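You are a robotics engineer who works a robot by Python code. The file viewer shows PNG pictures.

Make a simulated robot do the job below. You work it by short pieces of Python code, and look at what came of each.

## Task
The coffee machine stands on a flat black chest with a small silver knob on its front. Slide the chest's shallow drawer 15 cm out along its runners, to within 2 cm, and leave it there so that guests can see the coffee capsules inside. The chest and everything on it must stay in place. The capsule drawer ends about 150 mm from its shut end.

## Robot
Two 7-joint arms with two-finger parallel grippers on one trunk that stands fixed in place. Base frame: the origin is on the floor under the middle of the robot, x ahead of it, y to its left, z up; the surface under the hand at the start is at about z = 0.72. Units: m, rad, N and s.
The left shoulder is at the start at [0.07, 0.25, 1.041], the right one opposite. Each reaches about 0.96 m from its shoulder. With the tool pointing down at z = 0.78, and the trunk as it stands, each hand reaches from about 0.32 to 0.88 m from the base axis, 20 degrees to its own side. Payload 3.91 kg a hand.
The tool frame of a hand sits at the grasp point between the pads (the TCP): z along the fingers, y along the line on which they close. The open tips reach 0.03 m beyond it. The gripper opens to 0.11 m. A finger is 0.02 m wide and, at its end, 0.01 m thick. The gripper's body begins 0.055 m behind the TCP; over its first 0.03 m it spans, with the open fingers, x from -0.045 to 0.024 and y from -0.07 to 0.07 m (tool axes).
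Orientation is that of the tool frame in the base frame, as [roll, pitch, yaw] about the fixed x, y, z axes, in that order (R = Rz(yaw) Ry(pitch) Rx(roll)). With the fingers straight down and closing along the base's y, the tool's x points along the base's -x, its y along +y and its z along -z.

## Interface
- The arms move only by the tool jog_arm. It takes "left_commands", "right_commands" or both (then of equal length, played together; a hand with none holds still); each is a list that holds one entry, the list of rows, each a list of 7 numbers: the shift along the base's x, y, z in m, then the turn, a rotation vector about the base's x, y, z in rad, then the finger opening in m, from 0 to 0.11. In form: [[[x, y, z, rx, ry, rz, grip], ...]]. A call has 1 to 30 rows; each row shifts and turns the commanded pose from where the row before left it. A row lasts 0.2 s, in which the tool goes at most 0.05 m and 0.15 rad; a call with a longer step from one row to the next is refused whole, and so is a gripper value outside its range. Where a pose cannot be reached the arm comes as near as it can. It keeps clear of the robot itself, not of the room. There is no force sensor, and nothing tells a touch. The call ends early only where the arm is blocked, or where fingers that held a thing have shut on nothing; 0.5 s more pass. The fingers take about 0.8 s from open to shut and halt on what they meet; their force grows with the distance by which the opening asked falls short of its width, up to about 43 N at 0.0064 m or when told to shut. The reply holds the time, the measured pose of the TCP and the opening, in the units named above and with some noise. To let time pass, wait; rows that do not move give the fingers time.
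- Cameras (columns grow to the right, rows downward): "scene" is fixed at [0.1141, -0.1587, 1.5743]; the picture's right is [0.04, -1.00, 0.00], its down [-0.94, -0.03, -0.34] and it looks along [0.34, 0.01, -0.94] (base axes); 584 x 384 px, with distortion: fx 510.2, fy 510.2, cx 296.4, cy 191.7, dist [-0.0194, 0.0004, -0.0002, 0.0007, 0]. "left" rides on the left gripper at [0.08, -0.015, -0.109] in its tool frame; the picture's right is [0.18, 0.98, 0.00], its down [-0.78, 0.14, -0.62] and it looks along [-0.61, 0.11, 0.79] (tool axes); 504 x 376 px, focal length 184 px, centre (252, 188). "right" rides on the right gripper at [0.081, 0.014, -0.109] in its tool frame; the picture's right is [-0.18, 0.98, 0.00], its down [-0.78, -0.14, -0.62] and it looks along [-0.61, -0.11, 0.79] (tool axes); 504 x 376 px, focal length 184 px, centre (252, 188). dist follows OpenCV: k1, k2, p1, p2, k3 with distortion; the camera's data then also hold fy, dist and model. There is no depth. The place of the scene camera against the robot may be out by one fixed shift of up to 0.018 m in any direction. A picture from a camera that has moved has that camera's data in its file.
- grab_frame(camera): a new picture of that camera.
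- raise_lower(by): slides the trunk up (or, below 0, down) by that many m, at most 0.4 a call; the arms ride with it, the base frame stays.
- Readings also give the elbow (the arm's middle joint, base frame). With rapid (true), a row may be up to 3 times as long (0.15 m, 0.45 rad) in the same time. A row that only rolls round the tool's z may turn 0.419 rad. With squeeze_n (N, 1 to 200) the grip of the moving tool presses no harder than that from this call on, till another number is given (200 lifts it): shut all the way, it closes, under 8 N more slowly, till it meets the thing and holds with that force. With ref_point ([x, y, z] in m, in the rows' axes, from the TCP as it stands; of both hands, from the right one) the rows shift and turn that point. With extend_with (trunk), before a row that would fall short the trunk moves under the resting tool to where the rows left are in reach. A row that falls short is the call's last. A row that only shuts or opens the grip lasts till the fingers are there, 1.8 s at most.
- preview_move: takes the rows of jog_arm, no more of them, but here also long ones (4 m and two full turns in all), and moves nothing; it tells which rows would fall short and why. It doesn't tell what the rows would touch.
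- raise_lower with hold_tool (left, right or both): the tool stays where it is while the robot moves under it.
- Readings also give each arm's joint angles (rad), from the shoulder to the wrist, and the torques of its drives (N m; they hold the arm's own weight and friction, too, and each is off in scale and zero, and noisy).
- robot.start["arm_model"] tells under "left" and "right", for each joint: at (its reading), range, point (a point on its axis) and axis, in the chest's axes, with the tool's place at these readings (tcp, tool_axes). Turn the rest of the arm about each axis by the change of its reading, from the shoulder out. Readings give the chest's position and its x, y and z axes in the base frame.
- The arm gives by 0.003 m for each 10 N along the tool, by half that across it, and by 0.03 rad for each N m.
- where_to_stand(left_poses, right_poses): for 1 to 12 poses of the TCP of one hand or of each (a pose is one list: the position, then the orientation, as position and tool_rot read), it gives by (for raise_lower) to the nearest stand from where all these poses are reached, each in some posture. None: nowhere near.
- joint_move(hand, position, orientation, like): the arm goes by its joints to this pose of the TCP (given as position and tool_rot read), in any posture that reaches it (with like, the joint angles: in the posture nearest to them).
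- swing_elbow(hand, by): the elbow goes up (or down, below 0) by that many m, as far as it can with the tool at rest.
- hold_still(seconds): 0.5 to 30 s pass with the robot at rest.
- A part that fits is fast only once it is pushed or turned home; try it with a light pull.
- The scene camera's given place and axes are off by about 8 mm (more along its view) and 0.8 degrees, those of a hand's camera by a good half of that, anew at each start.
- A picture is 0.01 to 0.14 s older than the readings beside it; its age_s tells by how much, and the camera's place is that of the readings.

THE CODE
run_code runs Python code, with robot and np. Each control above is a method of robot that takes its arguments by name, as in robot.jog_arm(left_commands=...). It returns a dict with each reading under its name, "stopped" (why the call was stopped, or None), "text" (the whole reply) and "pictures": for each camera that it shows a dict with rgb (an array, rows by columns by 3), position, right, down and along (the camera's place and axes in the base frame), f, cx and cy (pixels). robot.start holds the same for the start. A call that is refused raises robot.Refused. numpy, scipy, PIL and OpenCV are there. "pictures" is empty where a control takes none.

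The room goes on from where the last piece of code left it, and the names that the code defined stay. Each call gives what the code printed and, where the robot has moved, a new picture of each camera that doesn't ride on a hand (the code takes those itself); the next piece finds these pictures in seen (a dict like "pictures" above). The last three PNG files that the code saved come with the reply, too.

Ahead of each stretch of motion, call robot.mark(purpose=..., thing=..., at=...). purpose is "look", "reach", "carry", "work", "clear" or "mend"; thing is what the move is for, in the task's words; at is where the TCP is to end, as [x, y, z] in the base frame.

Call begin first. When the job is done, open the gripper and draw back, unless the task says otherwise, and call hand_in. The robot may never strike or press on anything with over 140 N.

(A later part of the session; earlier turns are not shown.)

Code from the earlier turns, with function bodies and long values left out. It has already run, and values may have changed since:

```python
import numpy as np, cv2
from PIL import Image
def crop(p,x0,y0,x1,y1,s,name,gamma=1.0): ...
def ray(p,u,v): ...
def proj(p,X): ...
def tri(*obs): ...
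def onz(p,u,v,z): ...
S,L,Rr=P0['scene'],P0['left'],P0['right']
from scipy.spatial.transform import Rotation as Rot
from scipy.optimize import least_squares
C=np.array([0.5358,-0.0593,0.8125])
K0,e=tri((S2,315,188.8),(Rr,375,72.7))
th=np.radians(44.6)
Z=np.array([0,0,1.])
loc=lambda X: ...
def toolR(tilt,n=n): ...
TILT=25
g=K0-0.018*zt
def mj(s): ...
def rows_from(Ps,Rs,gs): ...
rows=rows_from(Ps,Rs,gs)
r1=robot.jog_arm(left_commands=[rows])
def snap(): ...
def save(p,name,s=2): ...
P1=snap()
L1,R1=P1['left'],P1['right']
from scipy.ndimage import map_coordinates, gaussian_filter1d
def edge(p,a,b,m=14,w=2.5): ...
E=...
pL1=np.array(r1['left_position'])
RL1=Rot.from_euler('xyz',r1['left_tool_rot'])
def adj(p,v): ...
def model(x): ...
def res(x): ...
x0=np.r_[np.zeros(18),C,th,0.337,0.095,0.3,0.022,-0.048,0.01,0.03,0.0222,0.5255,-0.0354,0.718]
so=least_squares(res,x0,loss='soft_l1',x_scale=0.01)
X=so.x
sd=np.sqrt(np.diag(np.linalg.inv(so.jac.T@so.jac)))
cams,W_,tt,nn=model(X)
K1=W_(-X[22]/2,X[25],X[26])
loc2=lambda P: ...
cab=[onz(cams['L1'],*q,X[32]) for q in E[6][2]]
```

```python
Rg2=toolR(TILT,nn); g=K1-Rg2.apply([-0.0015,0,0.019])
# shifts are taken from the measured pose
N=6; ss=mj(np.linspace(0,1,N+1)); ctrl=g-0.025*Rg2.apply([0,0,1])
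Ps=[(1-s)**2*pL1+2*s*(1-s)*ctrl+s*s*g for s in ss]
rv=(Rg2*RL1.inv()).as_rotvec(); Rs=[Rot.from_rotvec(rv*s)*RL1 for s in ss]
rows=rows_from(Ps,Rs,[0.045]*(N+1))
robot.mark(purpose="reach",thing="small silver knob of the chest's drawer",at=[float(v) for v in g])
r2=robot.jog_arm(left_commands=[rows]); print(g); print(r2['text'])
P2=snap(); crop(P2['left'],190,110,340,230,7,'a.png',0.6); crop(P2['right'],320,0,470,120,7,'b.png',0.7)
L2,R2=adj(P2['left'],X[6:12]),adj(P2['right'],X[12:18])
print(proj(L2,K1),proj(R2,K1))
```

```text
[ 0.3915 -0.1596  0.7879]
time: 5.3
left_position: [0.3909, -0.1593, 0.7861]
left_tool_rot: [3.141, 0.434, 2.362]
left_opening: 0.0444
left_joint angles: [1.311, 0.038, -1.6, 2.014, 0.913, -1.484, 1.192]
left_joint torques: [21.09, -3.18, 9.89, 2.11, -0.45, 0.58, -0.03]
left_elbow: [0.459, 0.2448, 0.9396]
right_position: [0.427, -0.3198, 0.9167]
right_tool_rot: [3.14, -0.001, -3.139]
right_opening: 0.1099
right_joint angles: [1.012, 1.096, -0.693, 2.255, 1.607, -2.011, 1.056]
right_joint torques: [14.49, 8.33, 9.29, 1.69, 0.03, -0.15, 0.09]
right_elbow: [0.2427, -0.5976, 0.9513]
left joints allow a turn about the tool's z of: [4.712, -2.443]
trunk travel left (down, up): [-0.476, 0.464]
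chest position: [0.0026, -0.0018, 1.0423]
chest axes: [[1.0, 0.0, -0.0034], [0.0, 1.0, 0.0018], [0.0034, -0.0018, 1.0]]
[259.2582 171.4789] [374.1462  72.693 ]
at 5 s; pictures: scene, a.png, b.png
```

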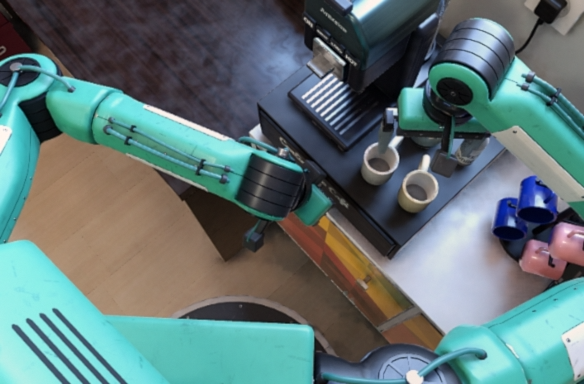

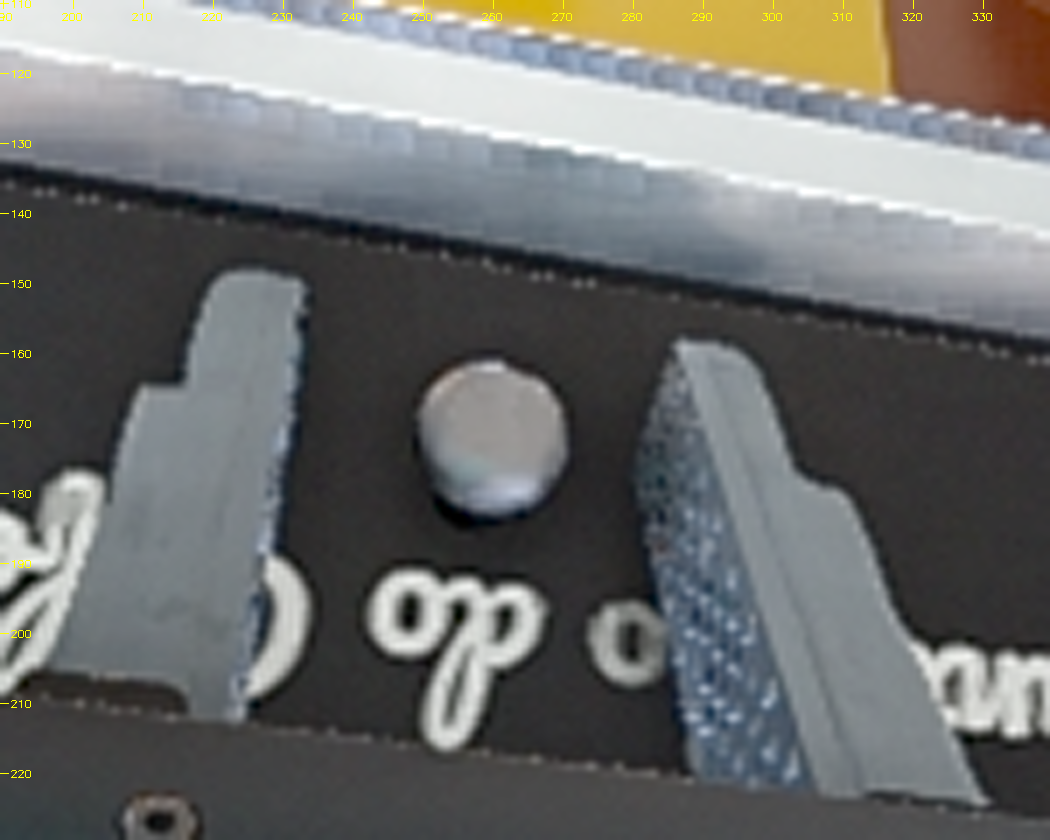

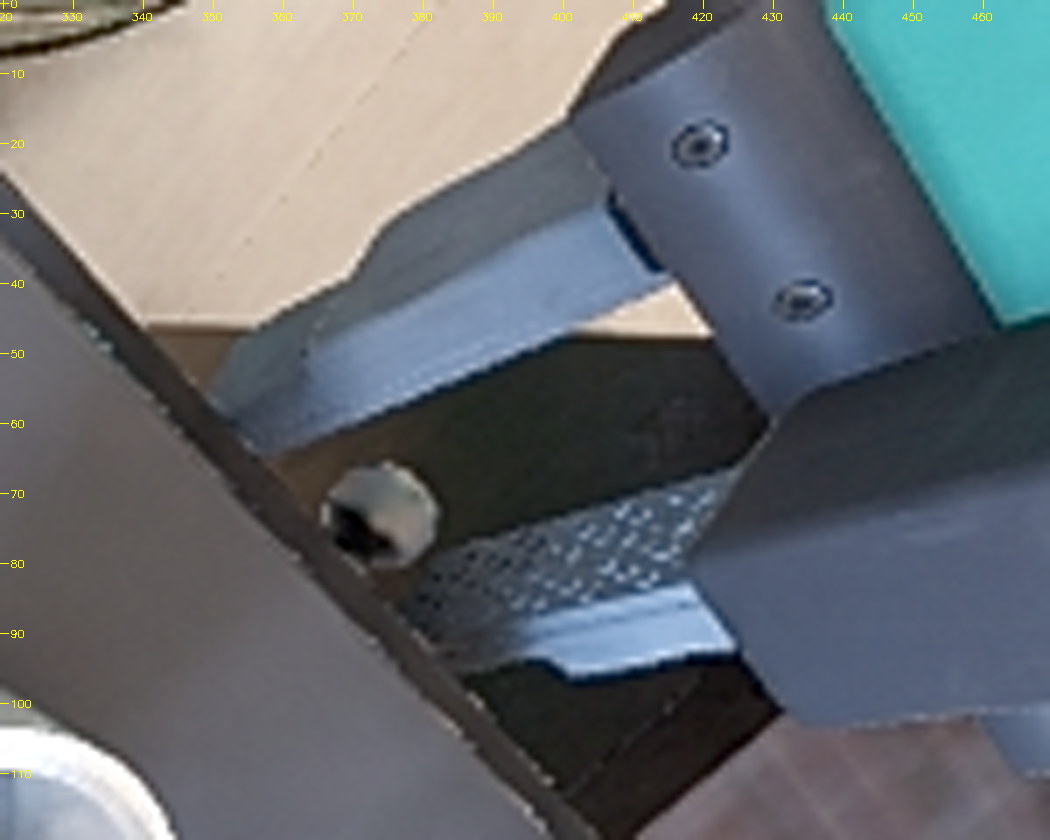

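```python
r3=robot.jog_arm(left_commands=[[[0,0,0,0,0,0,0.0]]],squeeze_n=28); print(r3['text'])
P3=snap(); crop(P3['left'],190,110,340,230,7,'a.png',0.6); crop(P3['right'],320,0,470,120,7,'b.png',0.7)
N=16; ss=mj(np.linspace(0,1,N+1))
pull=[[*map(float,nn*0.15*(ss[i+1]-ss[i])),0,0,0,0.0] for i in range(N)]
print(robot.preview_move(left_commands=[pull])['text'])
```

```text
time: 6.8
left_position: [0.3923, -0.1597, 0.7871]
left_tool_rot: [3.136, 0.434, 2.359]
left_opening: 0.0173
left_joint angles: [1.312, 0.038, -1.602, 2.014, 0.911, -1.487, 1.194]
left_joint torques: [20.19, -4.92, 10.02, 2.4, -0.1, 1.07, -0.15]
left_elbow: [0.4564, 0.245, 0.9379]
right_position: [0.4271, -0.3195, 0.9167]
right_tool_rot: [3.14, -0.001, -3.141]
right_opening: 0.1099
right_joint angles: [1.011, 1.098, -0.691, 2.255, 1.607, -2.009, 1.056]
right_joint torques: [13.55, 9.04, 9.13, 2.01, 0.0, -0.05, 0.0]
right_elbow: [0.2409, -0.6004, 0.9534]
left joints allow a turn about the tool's z of: [4.712, -2.443]
trunk travel left (down, up): [-0.476, 0.464]
chest position: [0.0029, -0.0012, 1.0423]
chest axes: [[1.0, 0.0002, -0.0036], [-0.0002, 1.0, 0.0013], [0.0036, -0.0013, 1.0]]
every row is in reach
at 7 s; pictures: scene, a.png, b.png
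```

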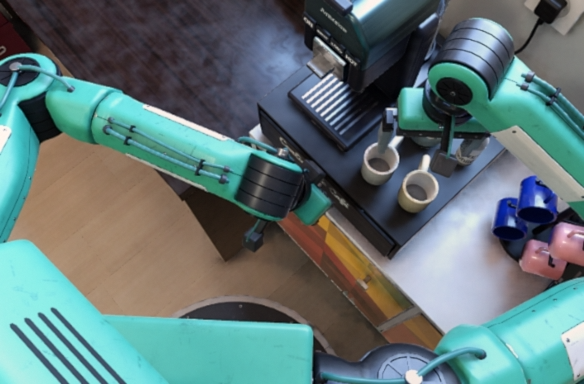

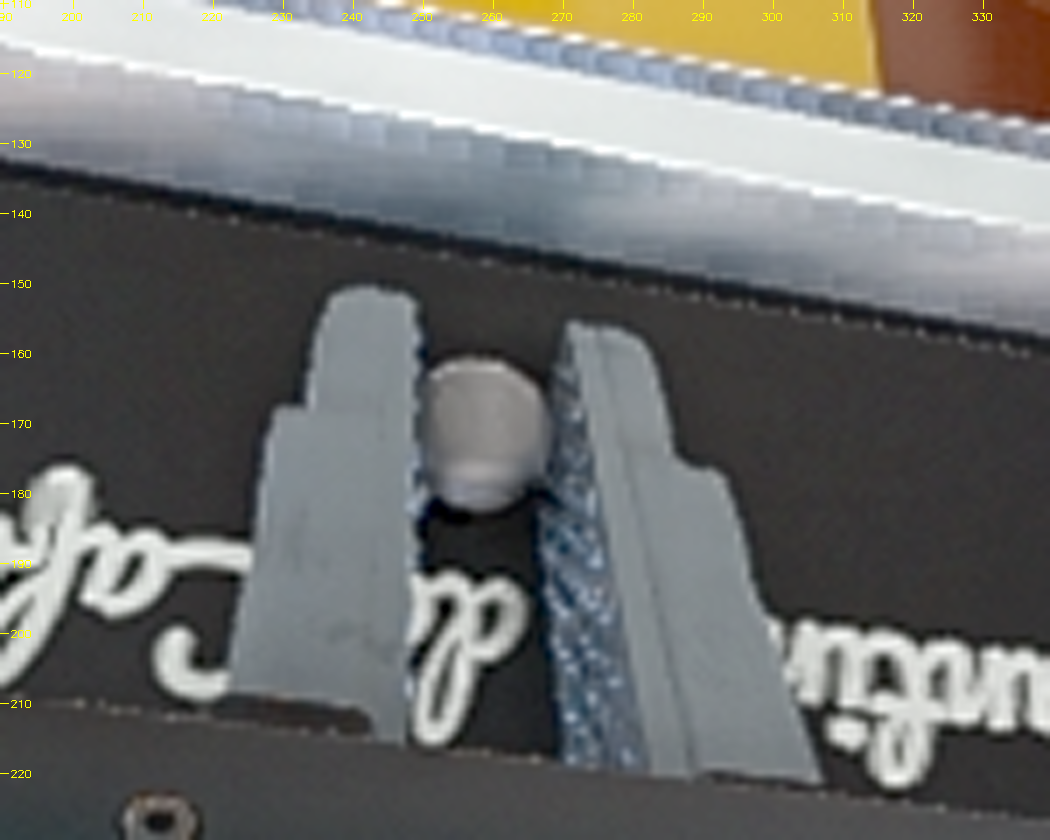

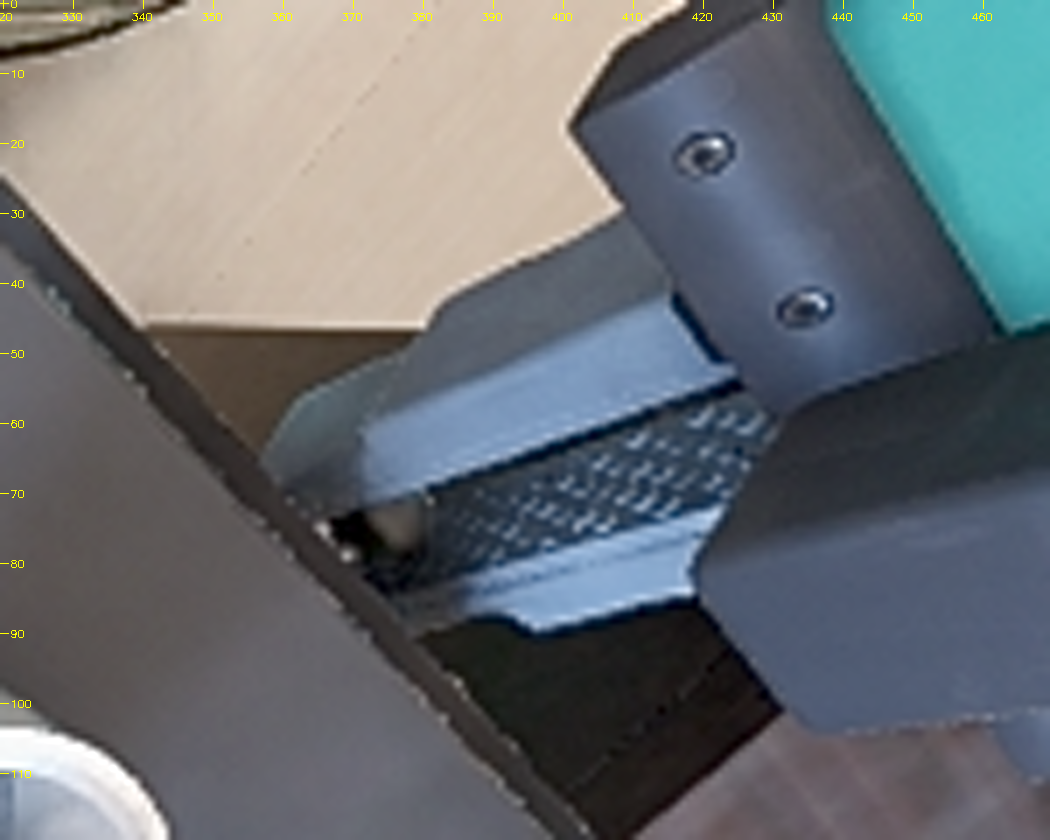

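```python
pg=np.array(r3['left_position'])
robot.mark(purpose="work",thing="the chest's shallow capsule drawer, pulled by its silver knob",at=[float(v) for v in pg+0.15*nn])
st=[0.003,0.007,0.01,0.01]
r4=robot.jog_arm(left_commands=[[[*map(float,nn*s+tt*0.0002),0,0,0,0.0] for s in st]]); print(r4['text'])
print('moved',loc2(np.array(r4['left_position']))-loc2(pg))
P4=snap(); crop(P4['left'],190,110,340,230,7,'a.png',0.6); save(P4['right'],'b.png'); save(P4['scene'],'c.png')
```

```text
time: 8.0
left_position: [0.372, -0.1388, 0.7876]
left_tool_rot: [3.136, 0.432, 2.358]
left_opening: 0.0172
left_joint angles: [1.304, 0.07, -1.613, 2.1, 0.895, -1.518, 1.239]
left_joint torques: [20.05, -3.86, 10.43, 2.81, -0.08, 0.99, -0.26]
left_elbow: [0.4574, 0.2598, 0.9345]
right_position: [0.4271, -0.3196, 0.9166]
right_tool_rot: [3.14, -0.001, -3.139]
right_opening: 0.1099
right_joint angles: [1.012, 1.096, -0.693, 2.255, 1.607, -2.011, 1.056]
right_joint torques: [14.37, 8.24, 8.95, 1.49, 0.08, -0.2, -0.02]
right_elbow: [0.2429, -0.6, 0.9548]
left joints allow a turn about the tool's z of: [4.538, -2.443]
trunk travel left (down, up): [-0.476, 0.464]
chest position: [0.003, -0.0016, 1.0423]
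chest axes: [[1.0, -0.0001, -0.0037], [0.0001, 1.0, 0.0016], [0.0037, -0.0016, 1.0]]
moved [0.0004 0.0291 0.0005]
at 8 s; pictures: scene, a.png, b.png, c.png
```

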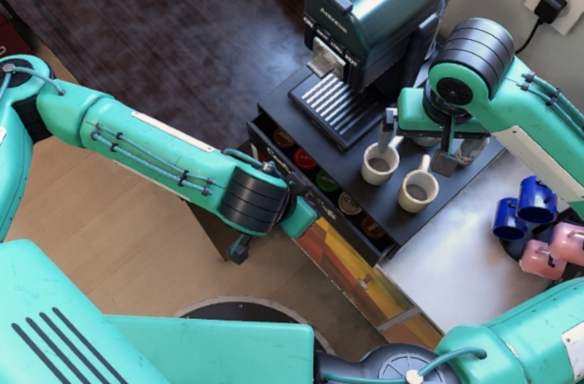

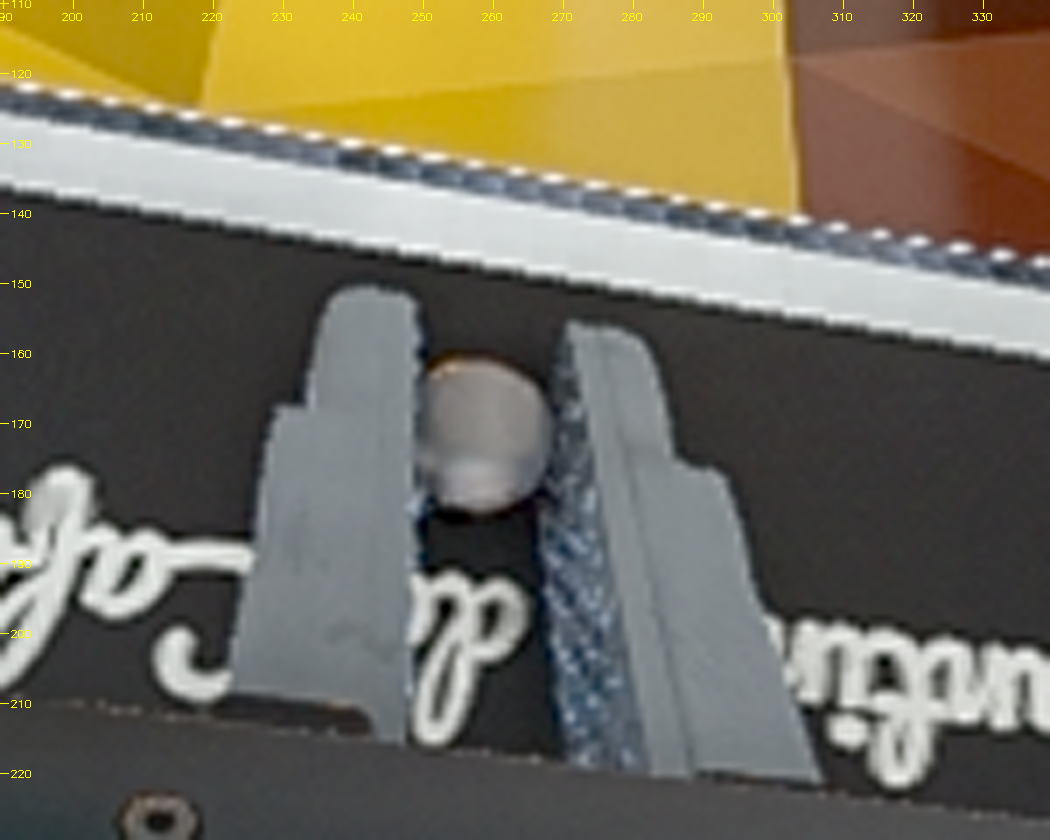

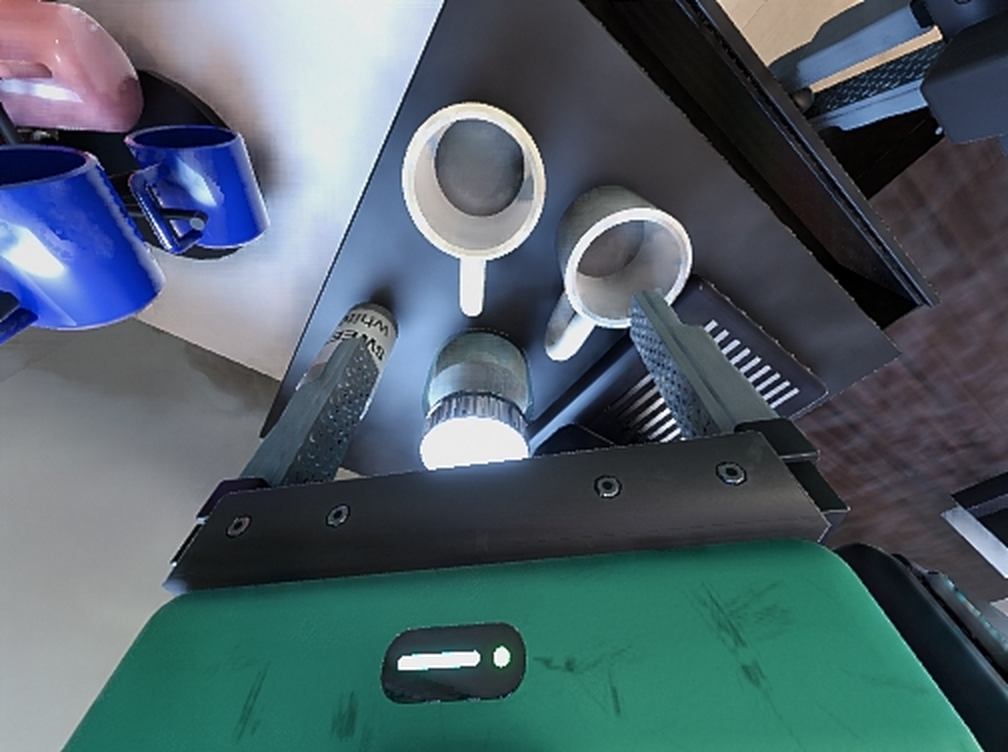

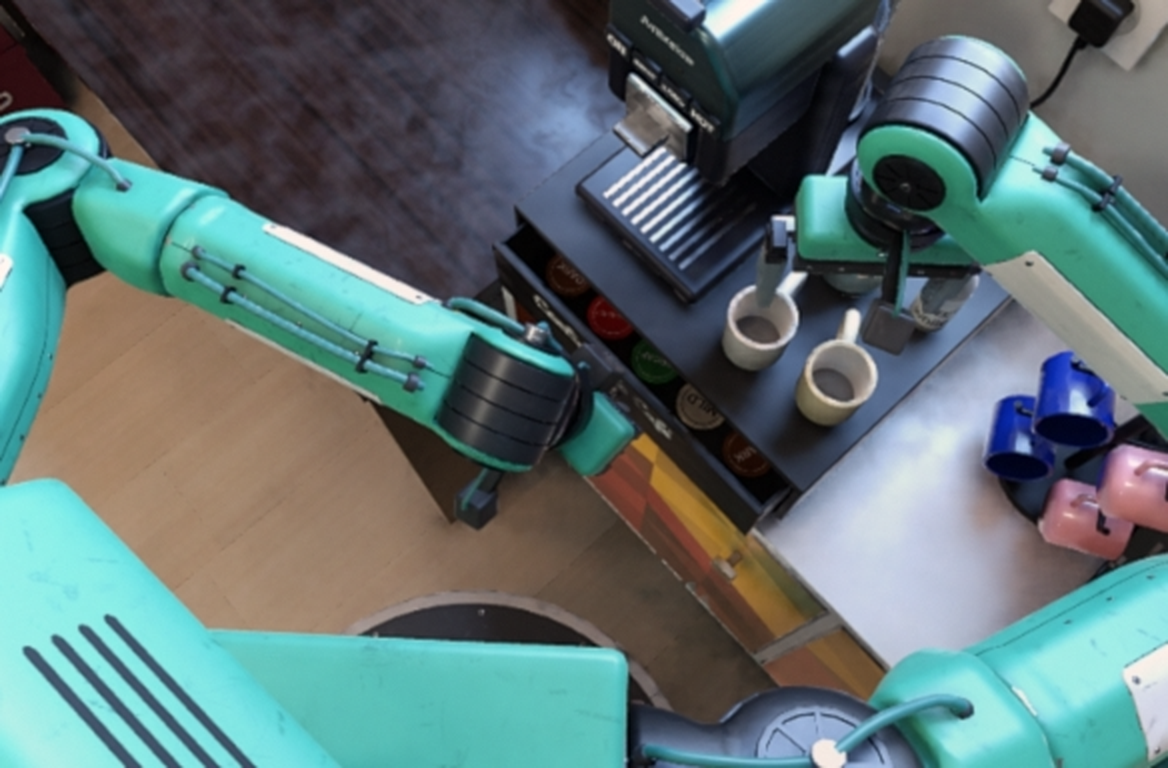

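```python
N=12; ss=mj(np.linspace(0,1,N+1))
r5=robot.jog_arm(left_commands=[[[*map(float,nn*0.12*(ss[i+1]-ss[i])),0,0,0,0.0] for i in range(N)]]); print(r5['text'])
print('moved',loc2(np.array(r5['left_position']))-loc2(pg))
P5=snap(); crop(P5['left'],190,110,340,230,7,'a.png',0.6); save(P5['right'],'b.png'); save(P5['scene'],'c.png')
```

```text
time: 10.6
left_position: [0.2875, -0.0538, 0.7877]
left_tool_rot: [3.134, 0.433, 2.358]
left_opening: 0.0172
left_joint angles: [1.278, 0.164, -1.688, 2.44, 0.822, -1.651, 1.449]
left_joint torques: [17.85, -3.6, 9.05, 3.36, -0.37, 0.97, -0.15]
left_elbow: [0.4526, 0.2957, 0.9245]
right_position: [0.4273, -0.3195, 0.9167]
right_tool_rot: [3.14, -0.001, -3.139]
right_opening: 0.1099
right_joint angles: [1.012, 1.096, -0.691, 2.255, 1.609, -2.011, 1.056]
right_joint torques: [14.53, 8.3, 9.0, 2.09, -0.03, -0.11, 0.04]
right_elbow: [0.243, -0.6002, 0.9509]
left joints allow a turn about the tool's z of: [3.84, -0.175]
trunk travel left (down, up): [-0.476, 0.464]
chest position: [0.0037, -0.0011, 1.0401]
chest axes: [[1.0, 0.0, -0.0036], [0.0, 1.0, 0.0013], [0.0036, -0.0013, 1.0]]
moved [0.0008 0.149  0.0006]
at 11 s; pictures: scene, a.png, b.png, c.png
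```

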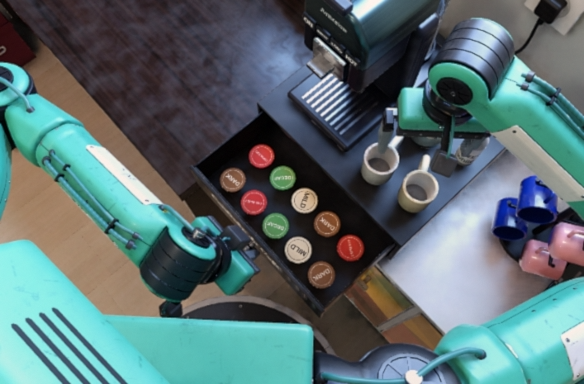

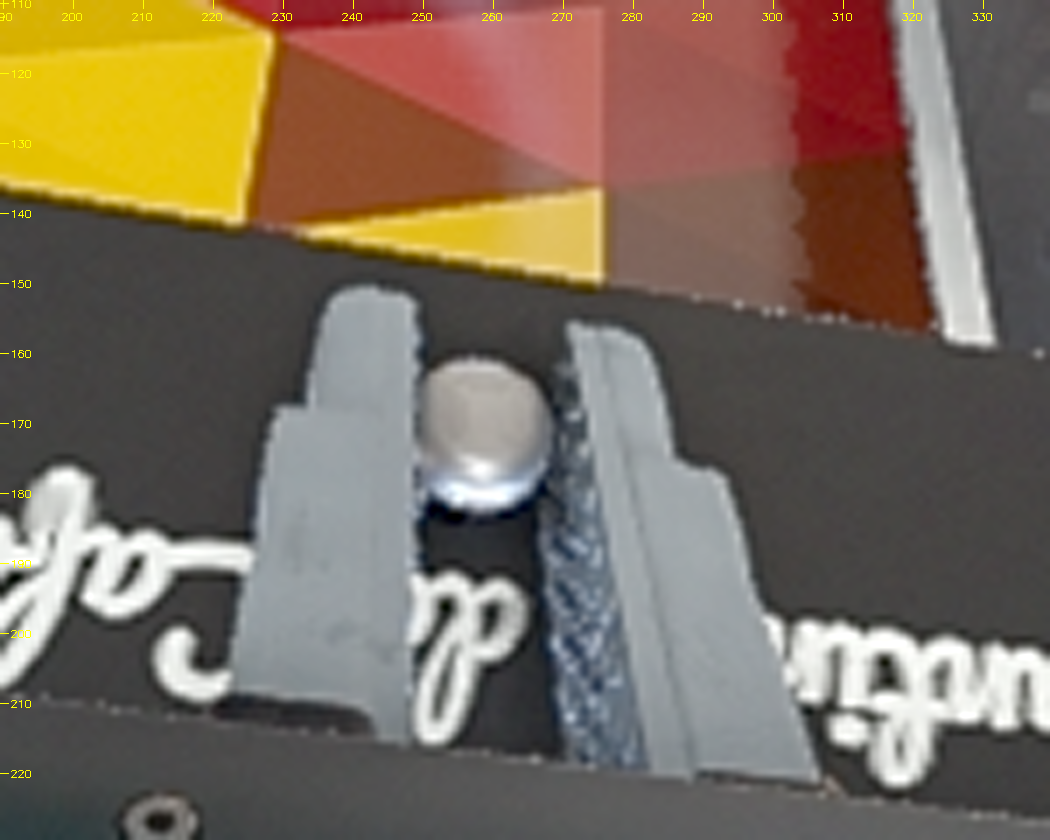

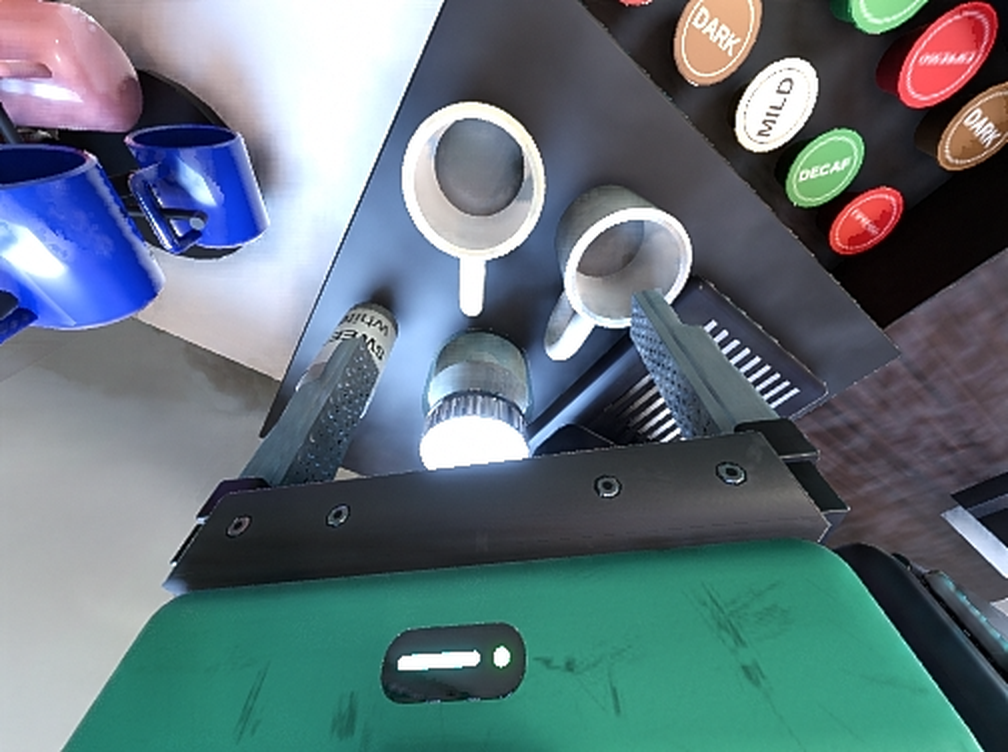

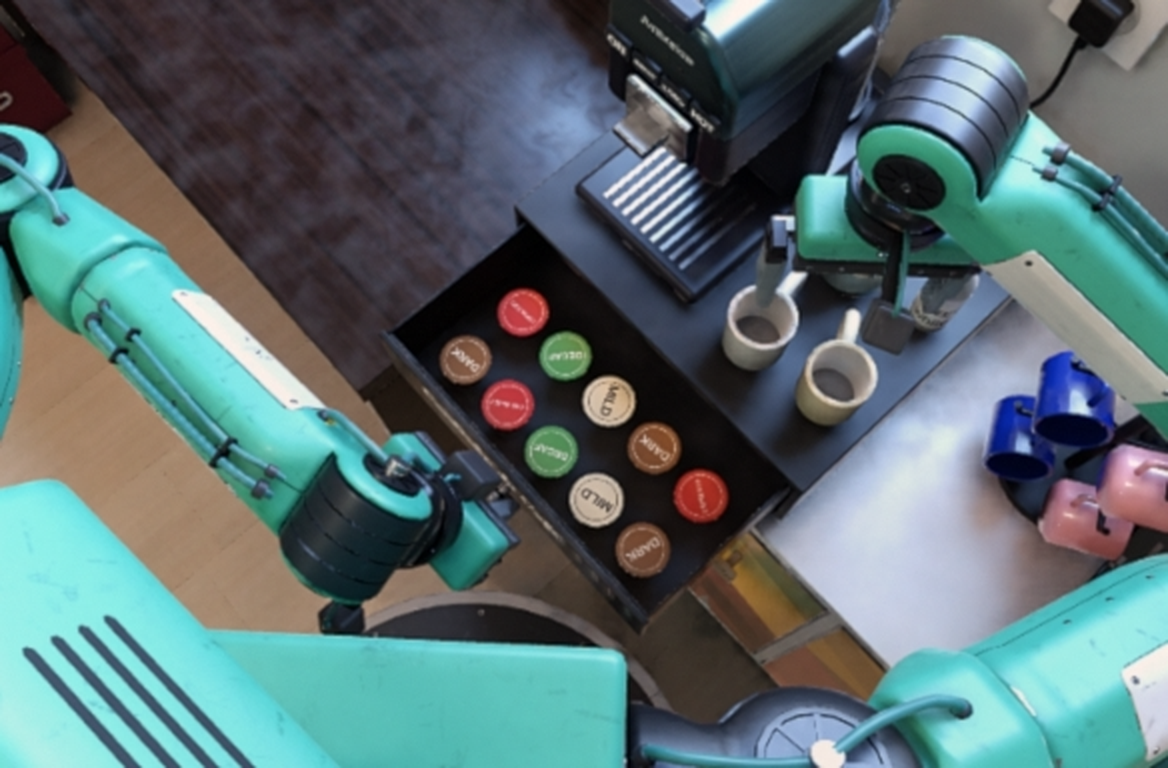

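```python
p5=np.array(r5['left_position'])
N=8; ss=mj(np.linspace(0,1,N+1))
end=p5+0.12*Z+0.09*tt+0.012*nn; ctrl=p5+0.08*Z+0.012*nn
Ps=[(1-s)**2*p5+2*s*(1-s)*ctrl+s*s*end for s in ss]
Rs=[toolR(25-15*s*s,nn) for s in ss]
back=[[0,0,0,0,0,0,0.055]]+rows_from(Ps,Rs,list(np.linspace(0.055,0.08,N+1)))
for P,R in zip(Ps,Rs): print(loc2(P),loc2(P+R.apply([-0.01,0,0.03])))
print(robot.preview_move(left_commands=[back])['text'])
```

```text
[-0.1671  0.1796  0.7877] [-0.1671  0.1579  0.7647]
[-0.167   0.1806  0.7945] [-0.167   0.1589  0.7715]
[-0.1649  0.1831  0.8117] [-0.1649  0.1615  0.7886]
[-0.1581  0.186   0.8343] [-0.1581  0.1649  0.8108]
[-0.1446  0.1886  0.8577] [-0.1446  0.1684  0.8334]
[-0.1251  0.1904  0.8784] [-0.1251  0.1716  0.8529]
[-0.1031  0.1913  0.8942] [-0.1031  0.1742  0.8676]
[-0.0847  0.1916  0.9042] [-0.0847  0.1759  0.8767]
[-0.0771  0.1916  0.9077] [-0.0771  0.1765  0.8799]
every row is in reach
at 11 s; pictures: scene
```

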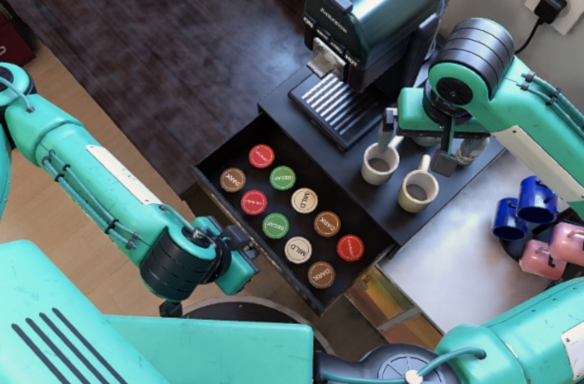

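```python
robot.mark(purpose="clear",thing="small silver knob of the chest's drawer",at=[float(v) for v in end])
r6=robot.jog_arm(left_commands=[back]); print(r6['text'])
P6=snap(); crop(P6['scene'],180,90,420,330,4,'a.png',0.6); save(P6['left'],'b.png')
Sc=cams['S']
for d in (0,0.13,0.15,0.17): print(d,proj(Sc,W_(-0.0092,0.006+d,-0.0117)),proj(Sc,W_(-X[22]+0.0092,0.006+d,-0.0117)),'knob',proj(Sc,K1+d*nn))
g0=cv2.cvtColor(S['rgb'],cv2.COLOR_RGB2GRAY).astype(np.float32); g6=cv2.cvtColor(P6['scene']['rgb'],cv2.COLOR_RGB2GRAY).astype(np.float32)
for nm,(a,b,c,d) in {'machine':(290,0,390,140),'cups':(358,140,442,214)}.items(): print(nm,cv2.phaseCorrelate(g0[b:d,a:c].copy(),g6[b:d,a:c].copy()))
```

```text
time: 13.3
left_position: [0.3412, 0.0191, 0.908]
left_tool_rot: [3.139, 0.174, 2.356]
left_opening: 0.0801
left_joint angles: [1.497, 0.377, -1.311, 2.379, 1.524, -1.721, 1.187]
left_joint torques: [20.37, -0.16, 8.24, -1.92, -0.21, 0.34, -0.04]
left_elbow: [0.4484, 0.3767, 1.0147]
right_position: [0.427, -0.3197, 0.9167]
right_tool_rot: [3.14, -0.001, -3.139]
right_opening: 0.1099
right_joint angles: [1.014, 1.096, -0.691, 2.253, 1.609, -2.011, 1.056]
right_joint torques: [14.83, 8.06, 8.98, 1.58, -0.02, -0.22, 0.01]
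right_elbow: [0.243, -0.6002, 0.9509]
left joints allow a turn about the tool's z of: [4.189, -1.745]
trunk travel left (down, up): [-0.476, 0.464]
chest position: [0.0032, -0.0021, 1.0401]
chest axes: [[1.0, 0.0, -0.0034], [0.0, 1.0, 0.0011], [0.0034, -0.0011, 1.0]]
0 [257.9603 111.0709] [392.6792 245.7934] knob [314.345  189.1537]
0.13 [198.527  158.6536] [332.1985 303.2663] knob [256.2838 239.8411]
0.15 [189.0351 166.2626] [322.4894 312.4796] knob [247.0044 247.9419]
0.17 [179.448  173.9506] [312.6694 321.7946] knob [237.63   256.1255]
machine ((0.04626449729283166, -0.024182516804970078), 1.0299327980147468)
cups ((0.0011904346490609896, 0.5478198114507862), 1.0114466050465902)
at 13 s; pictures: scene, a.png, b.png
```

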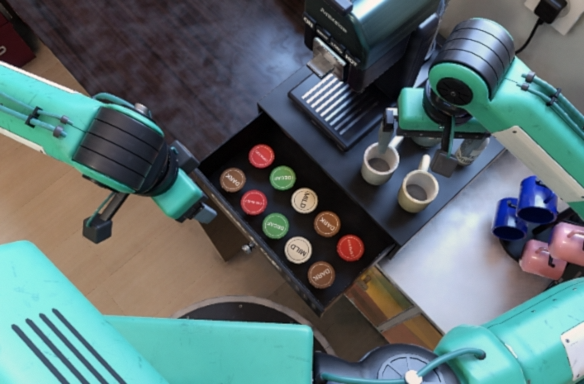

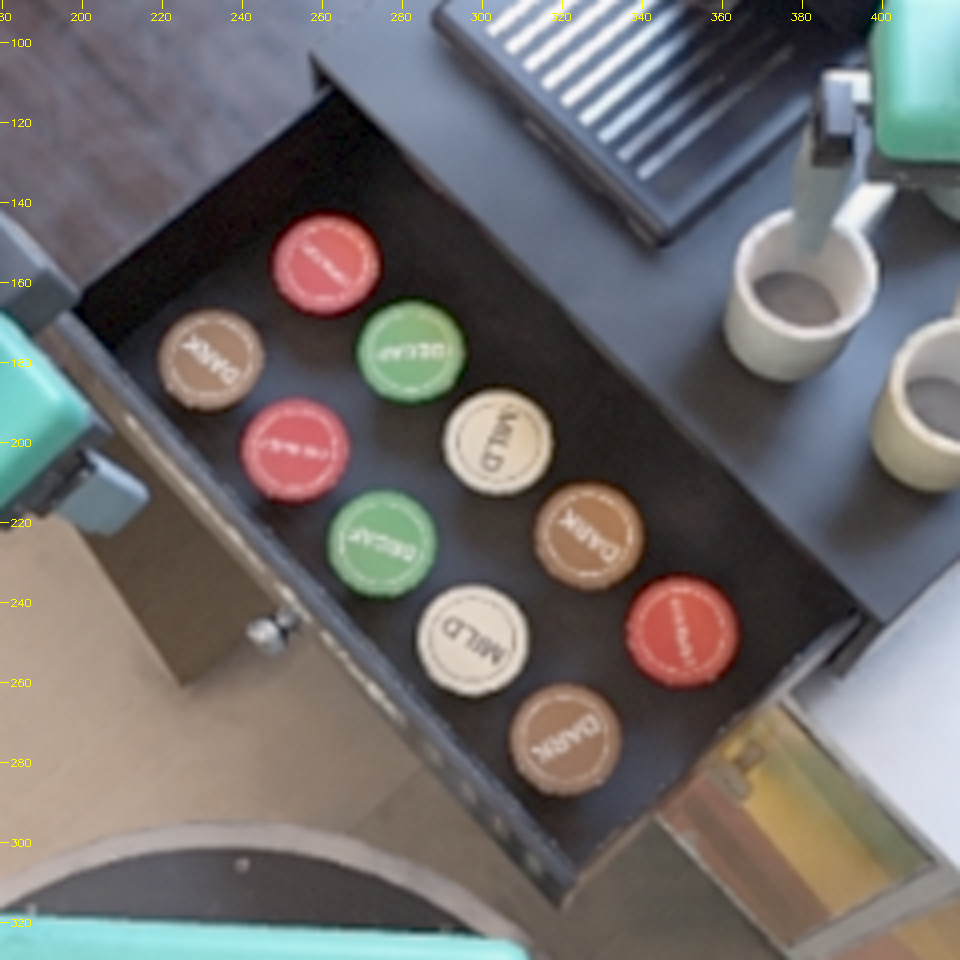

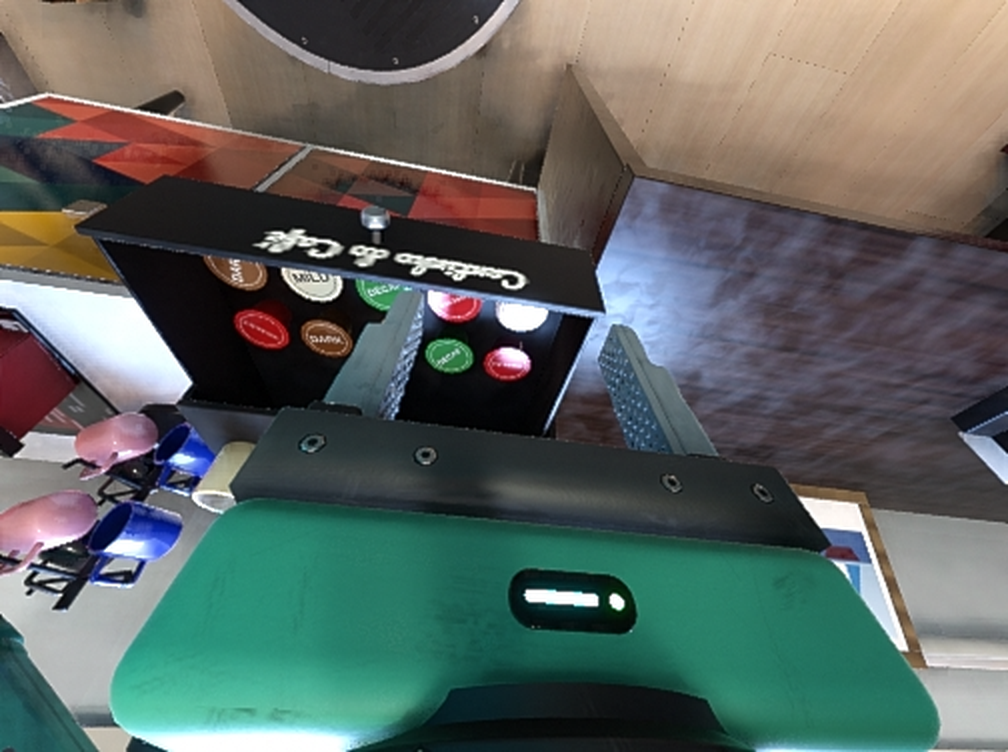

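Request:
hand_in()

```text
Handed in.
```

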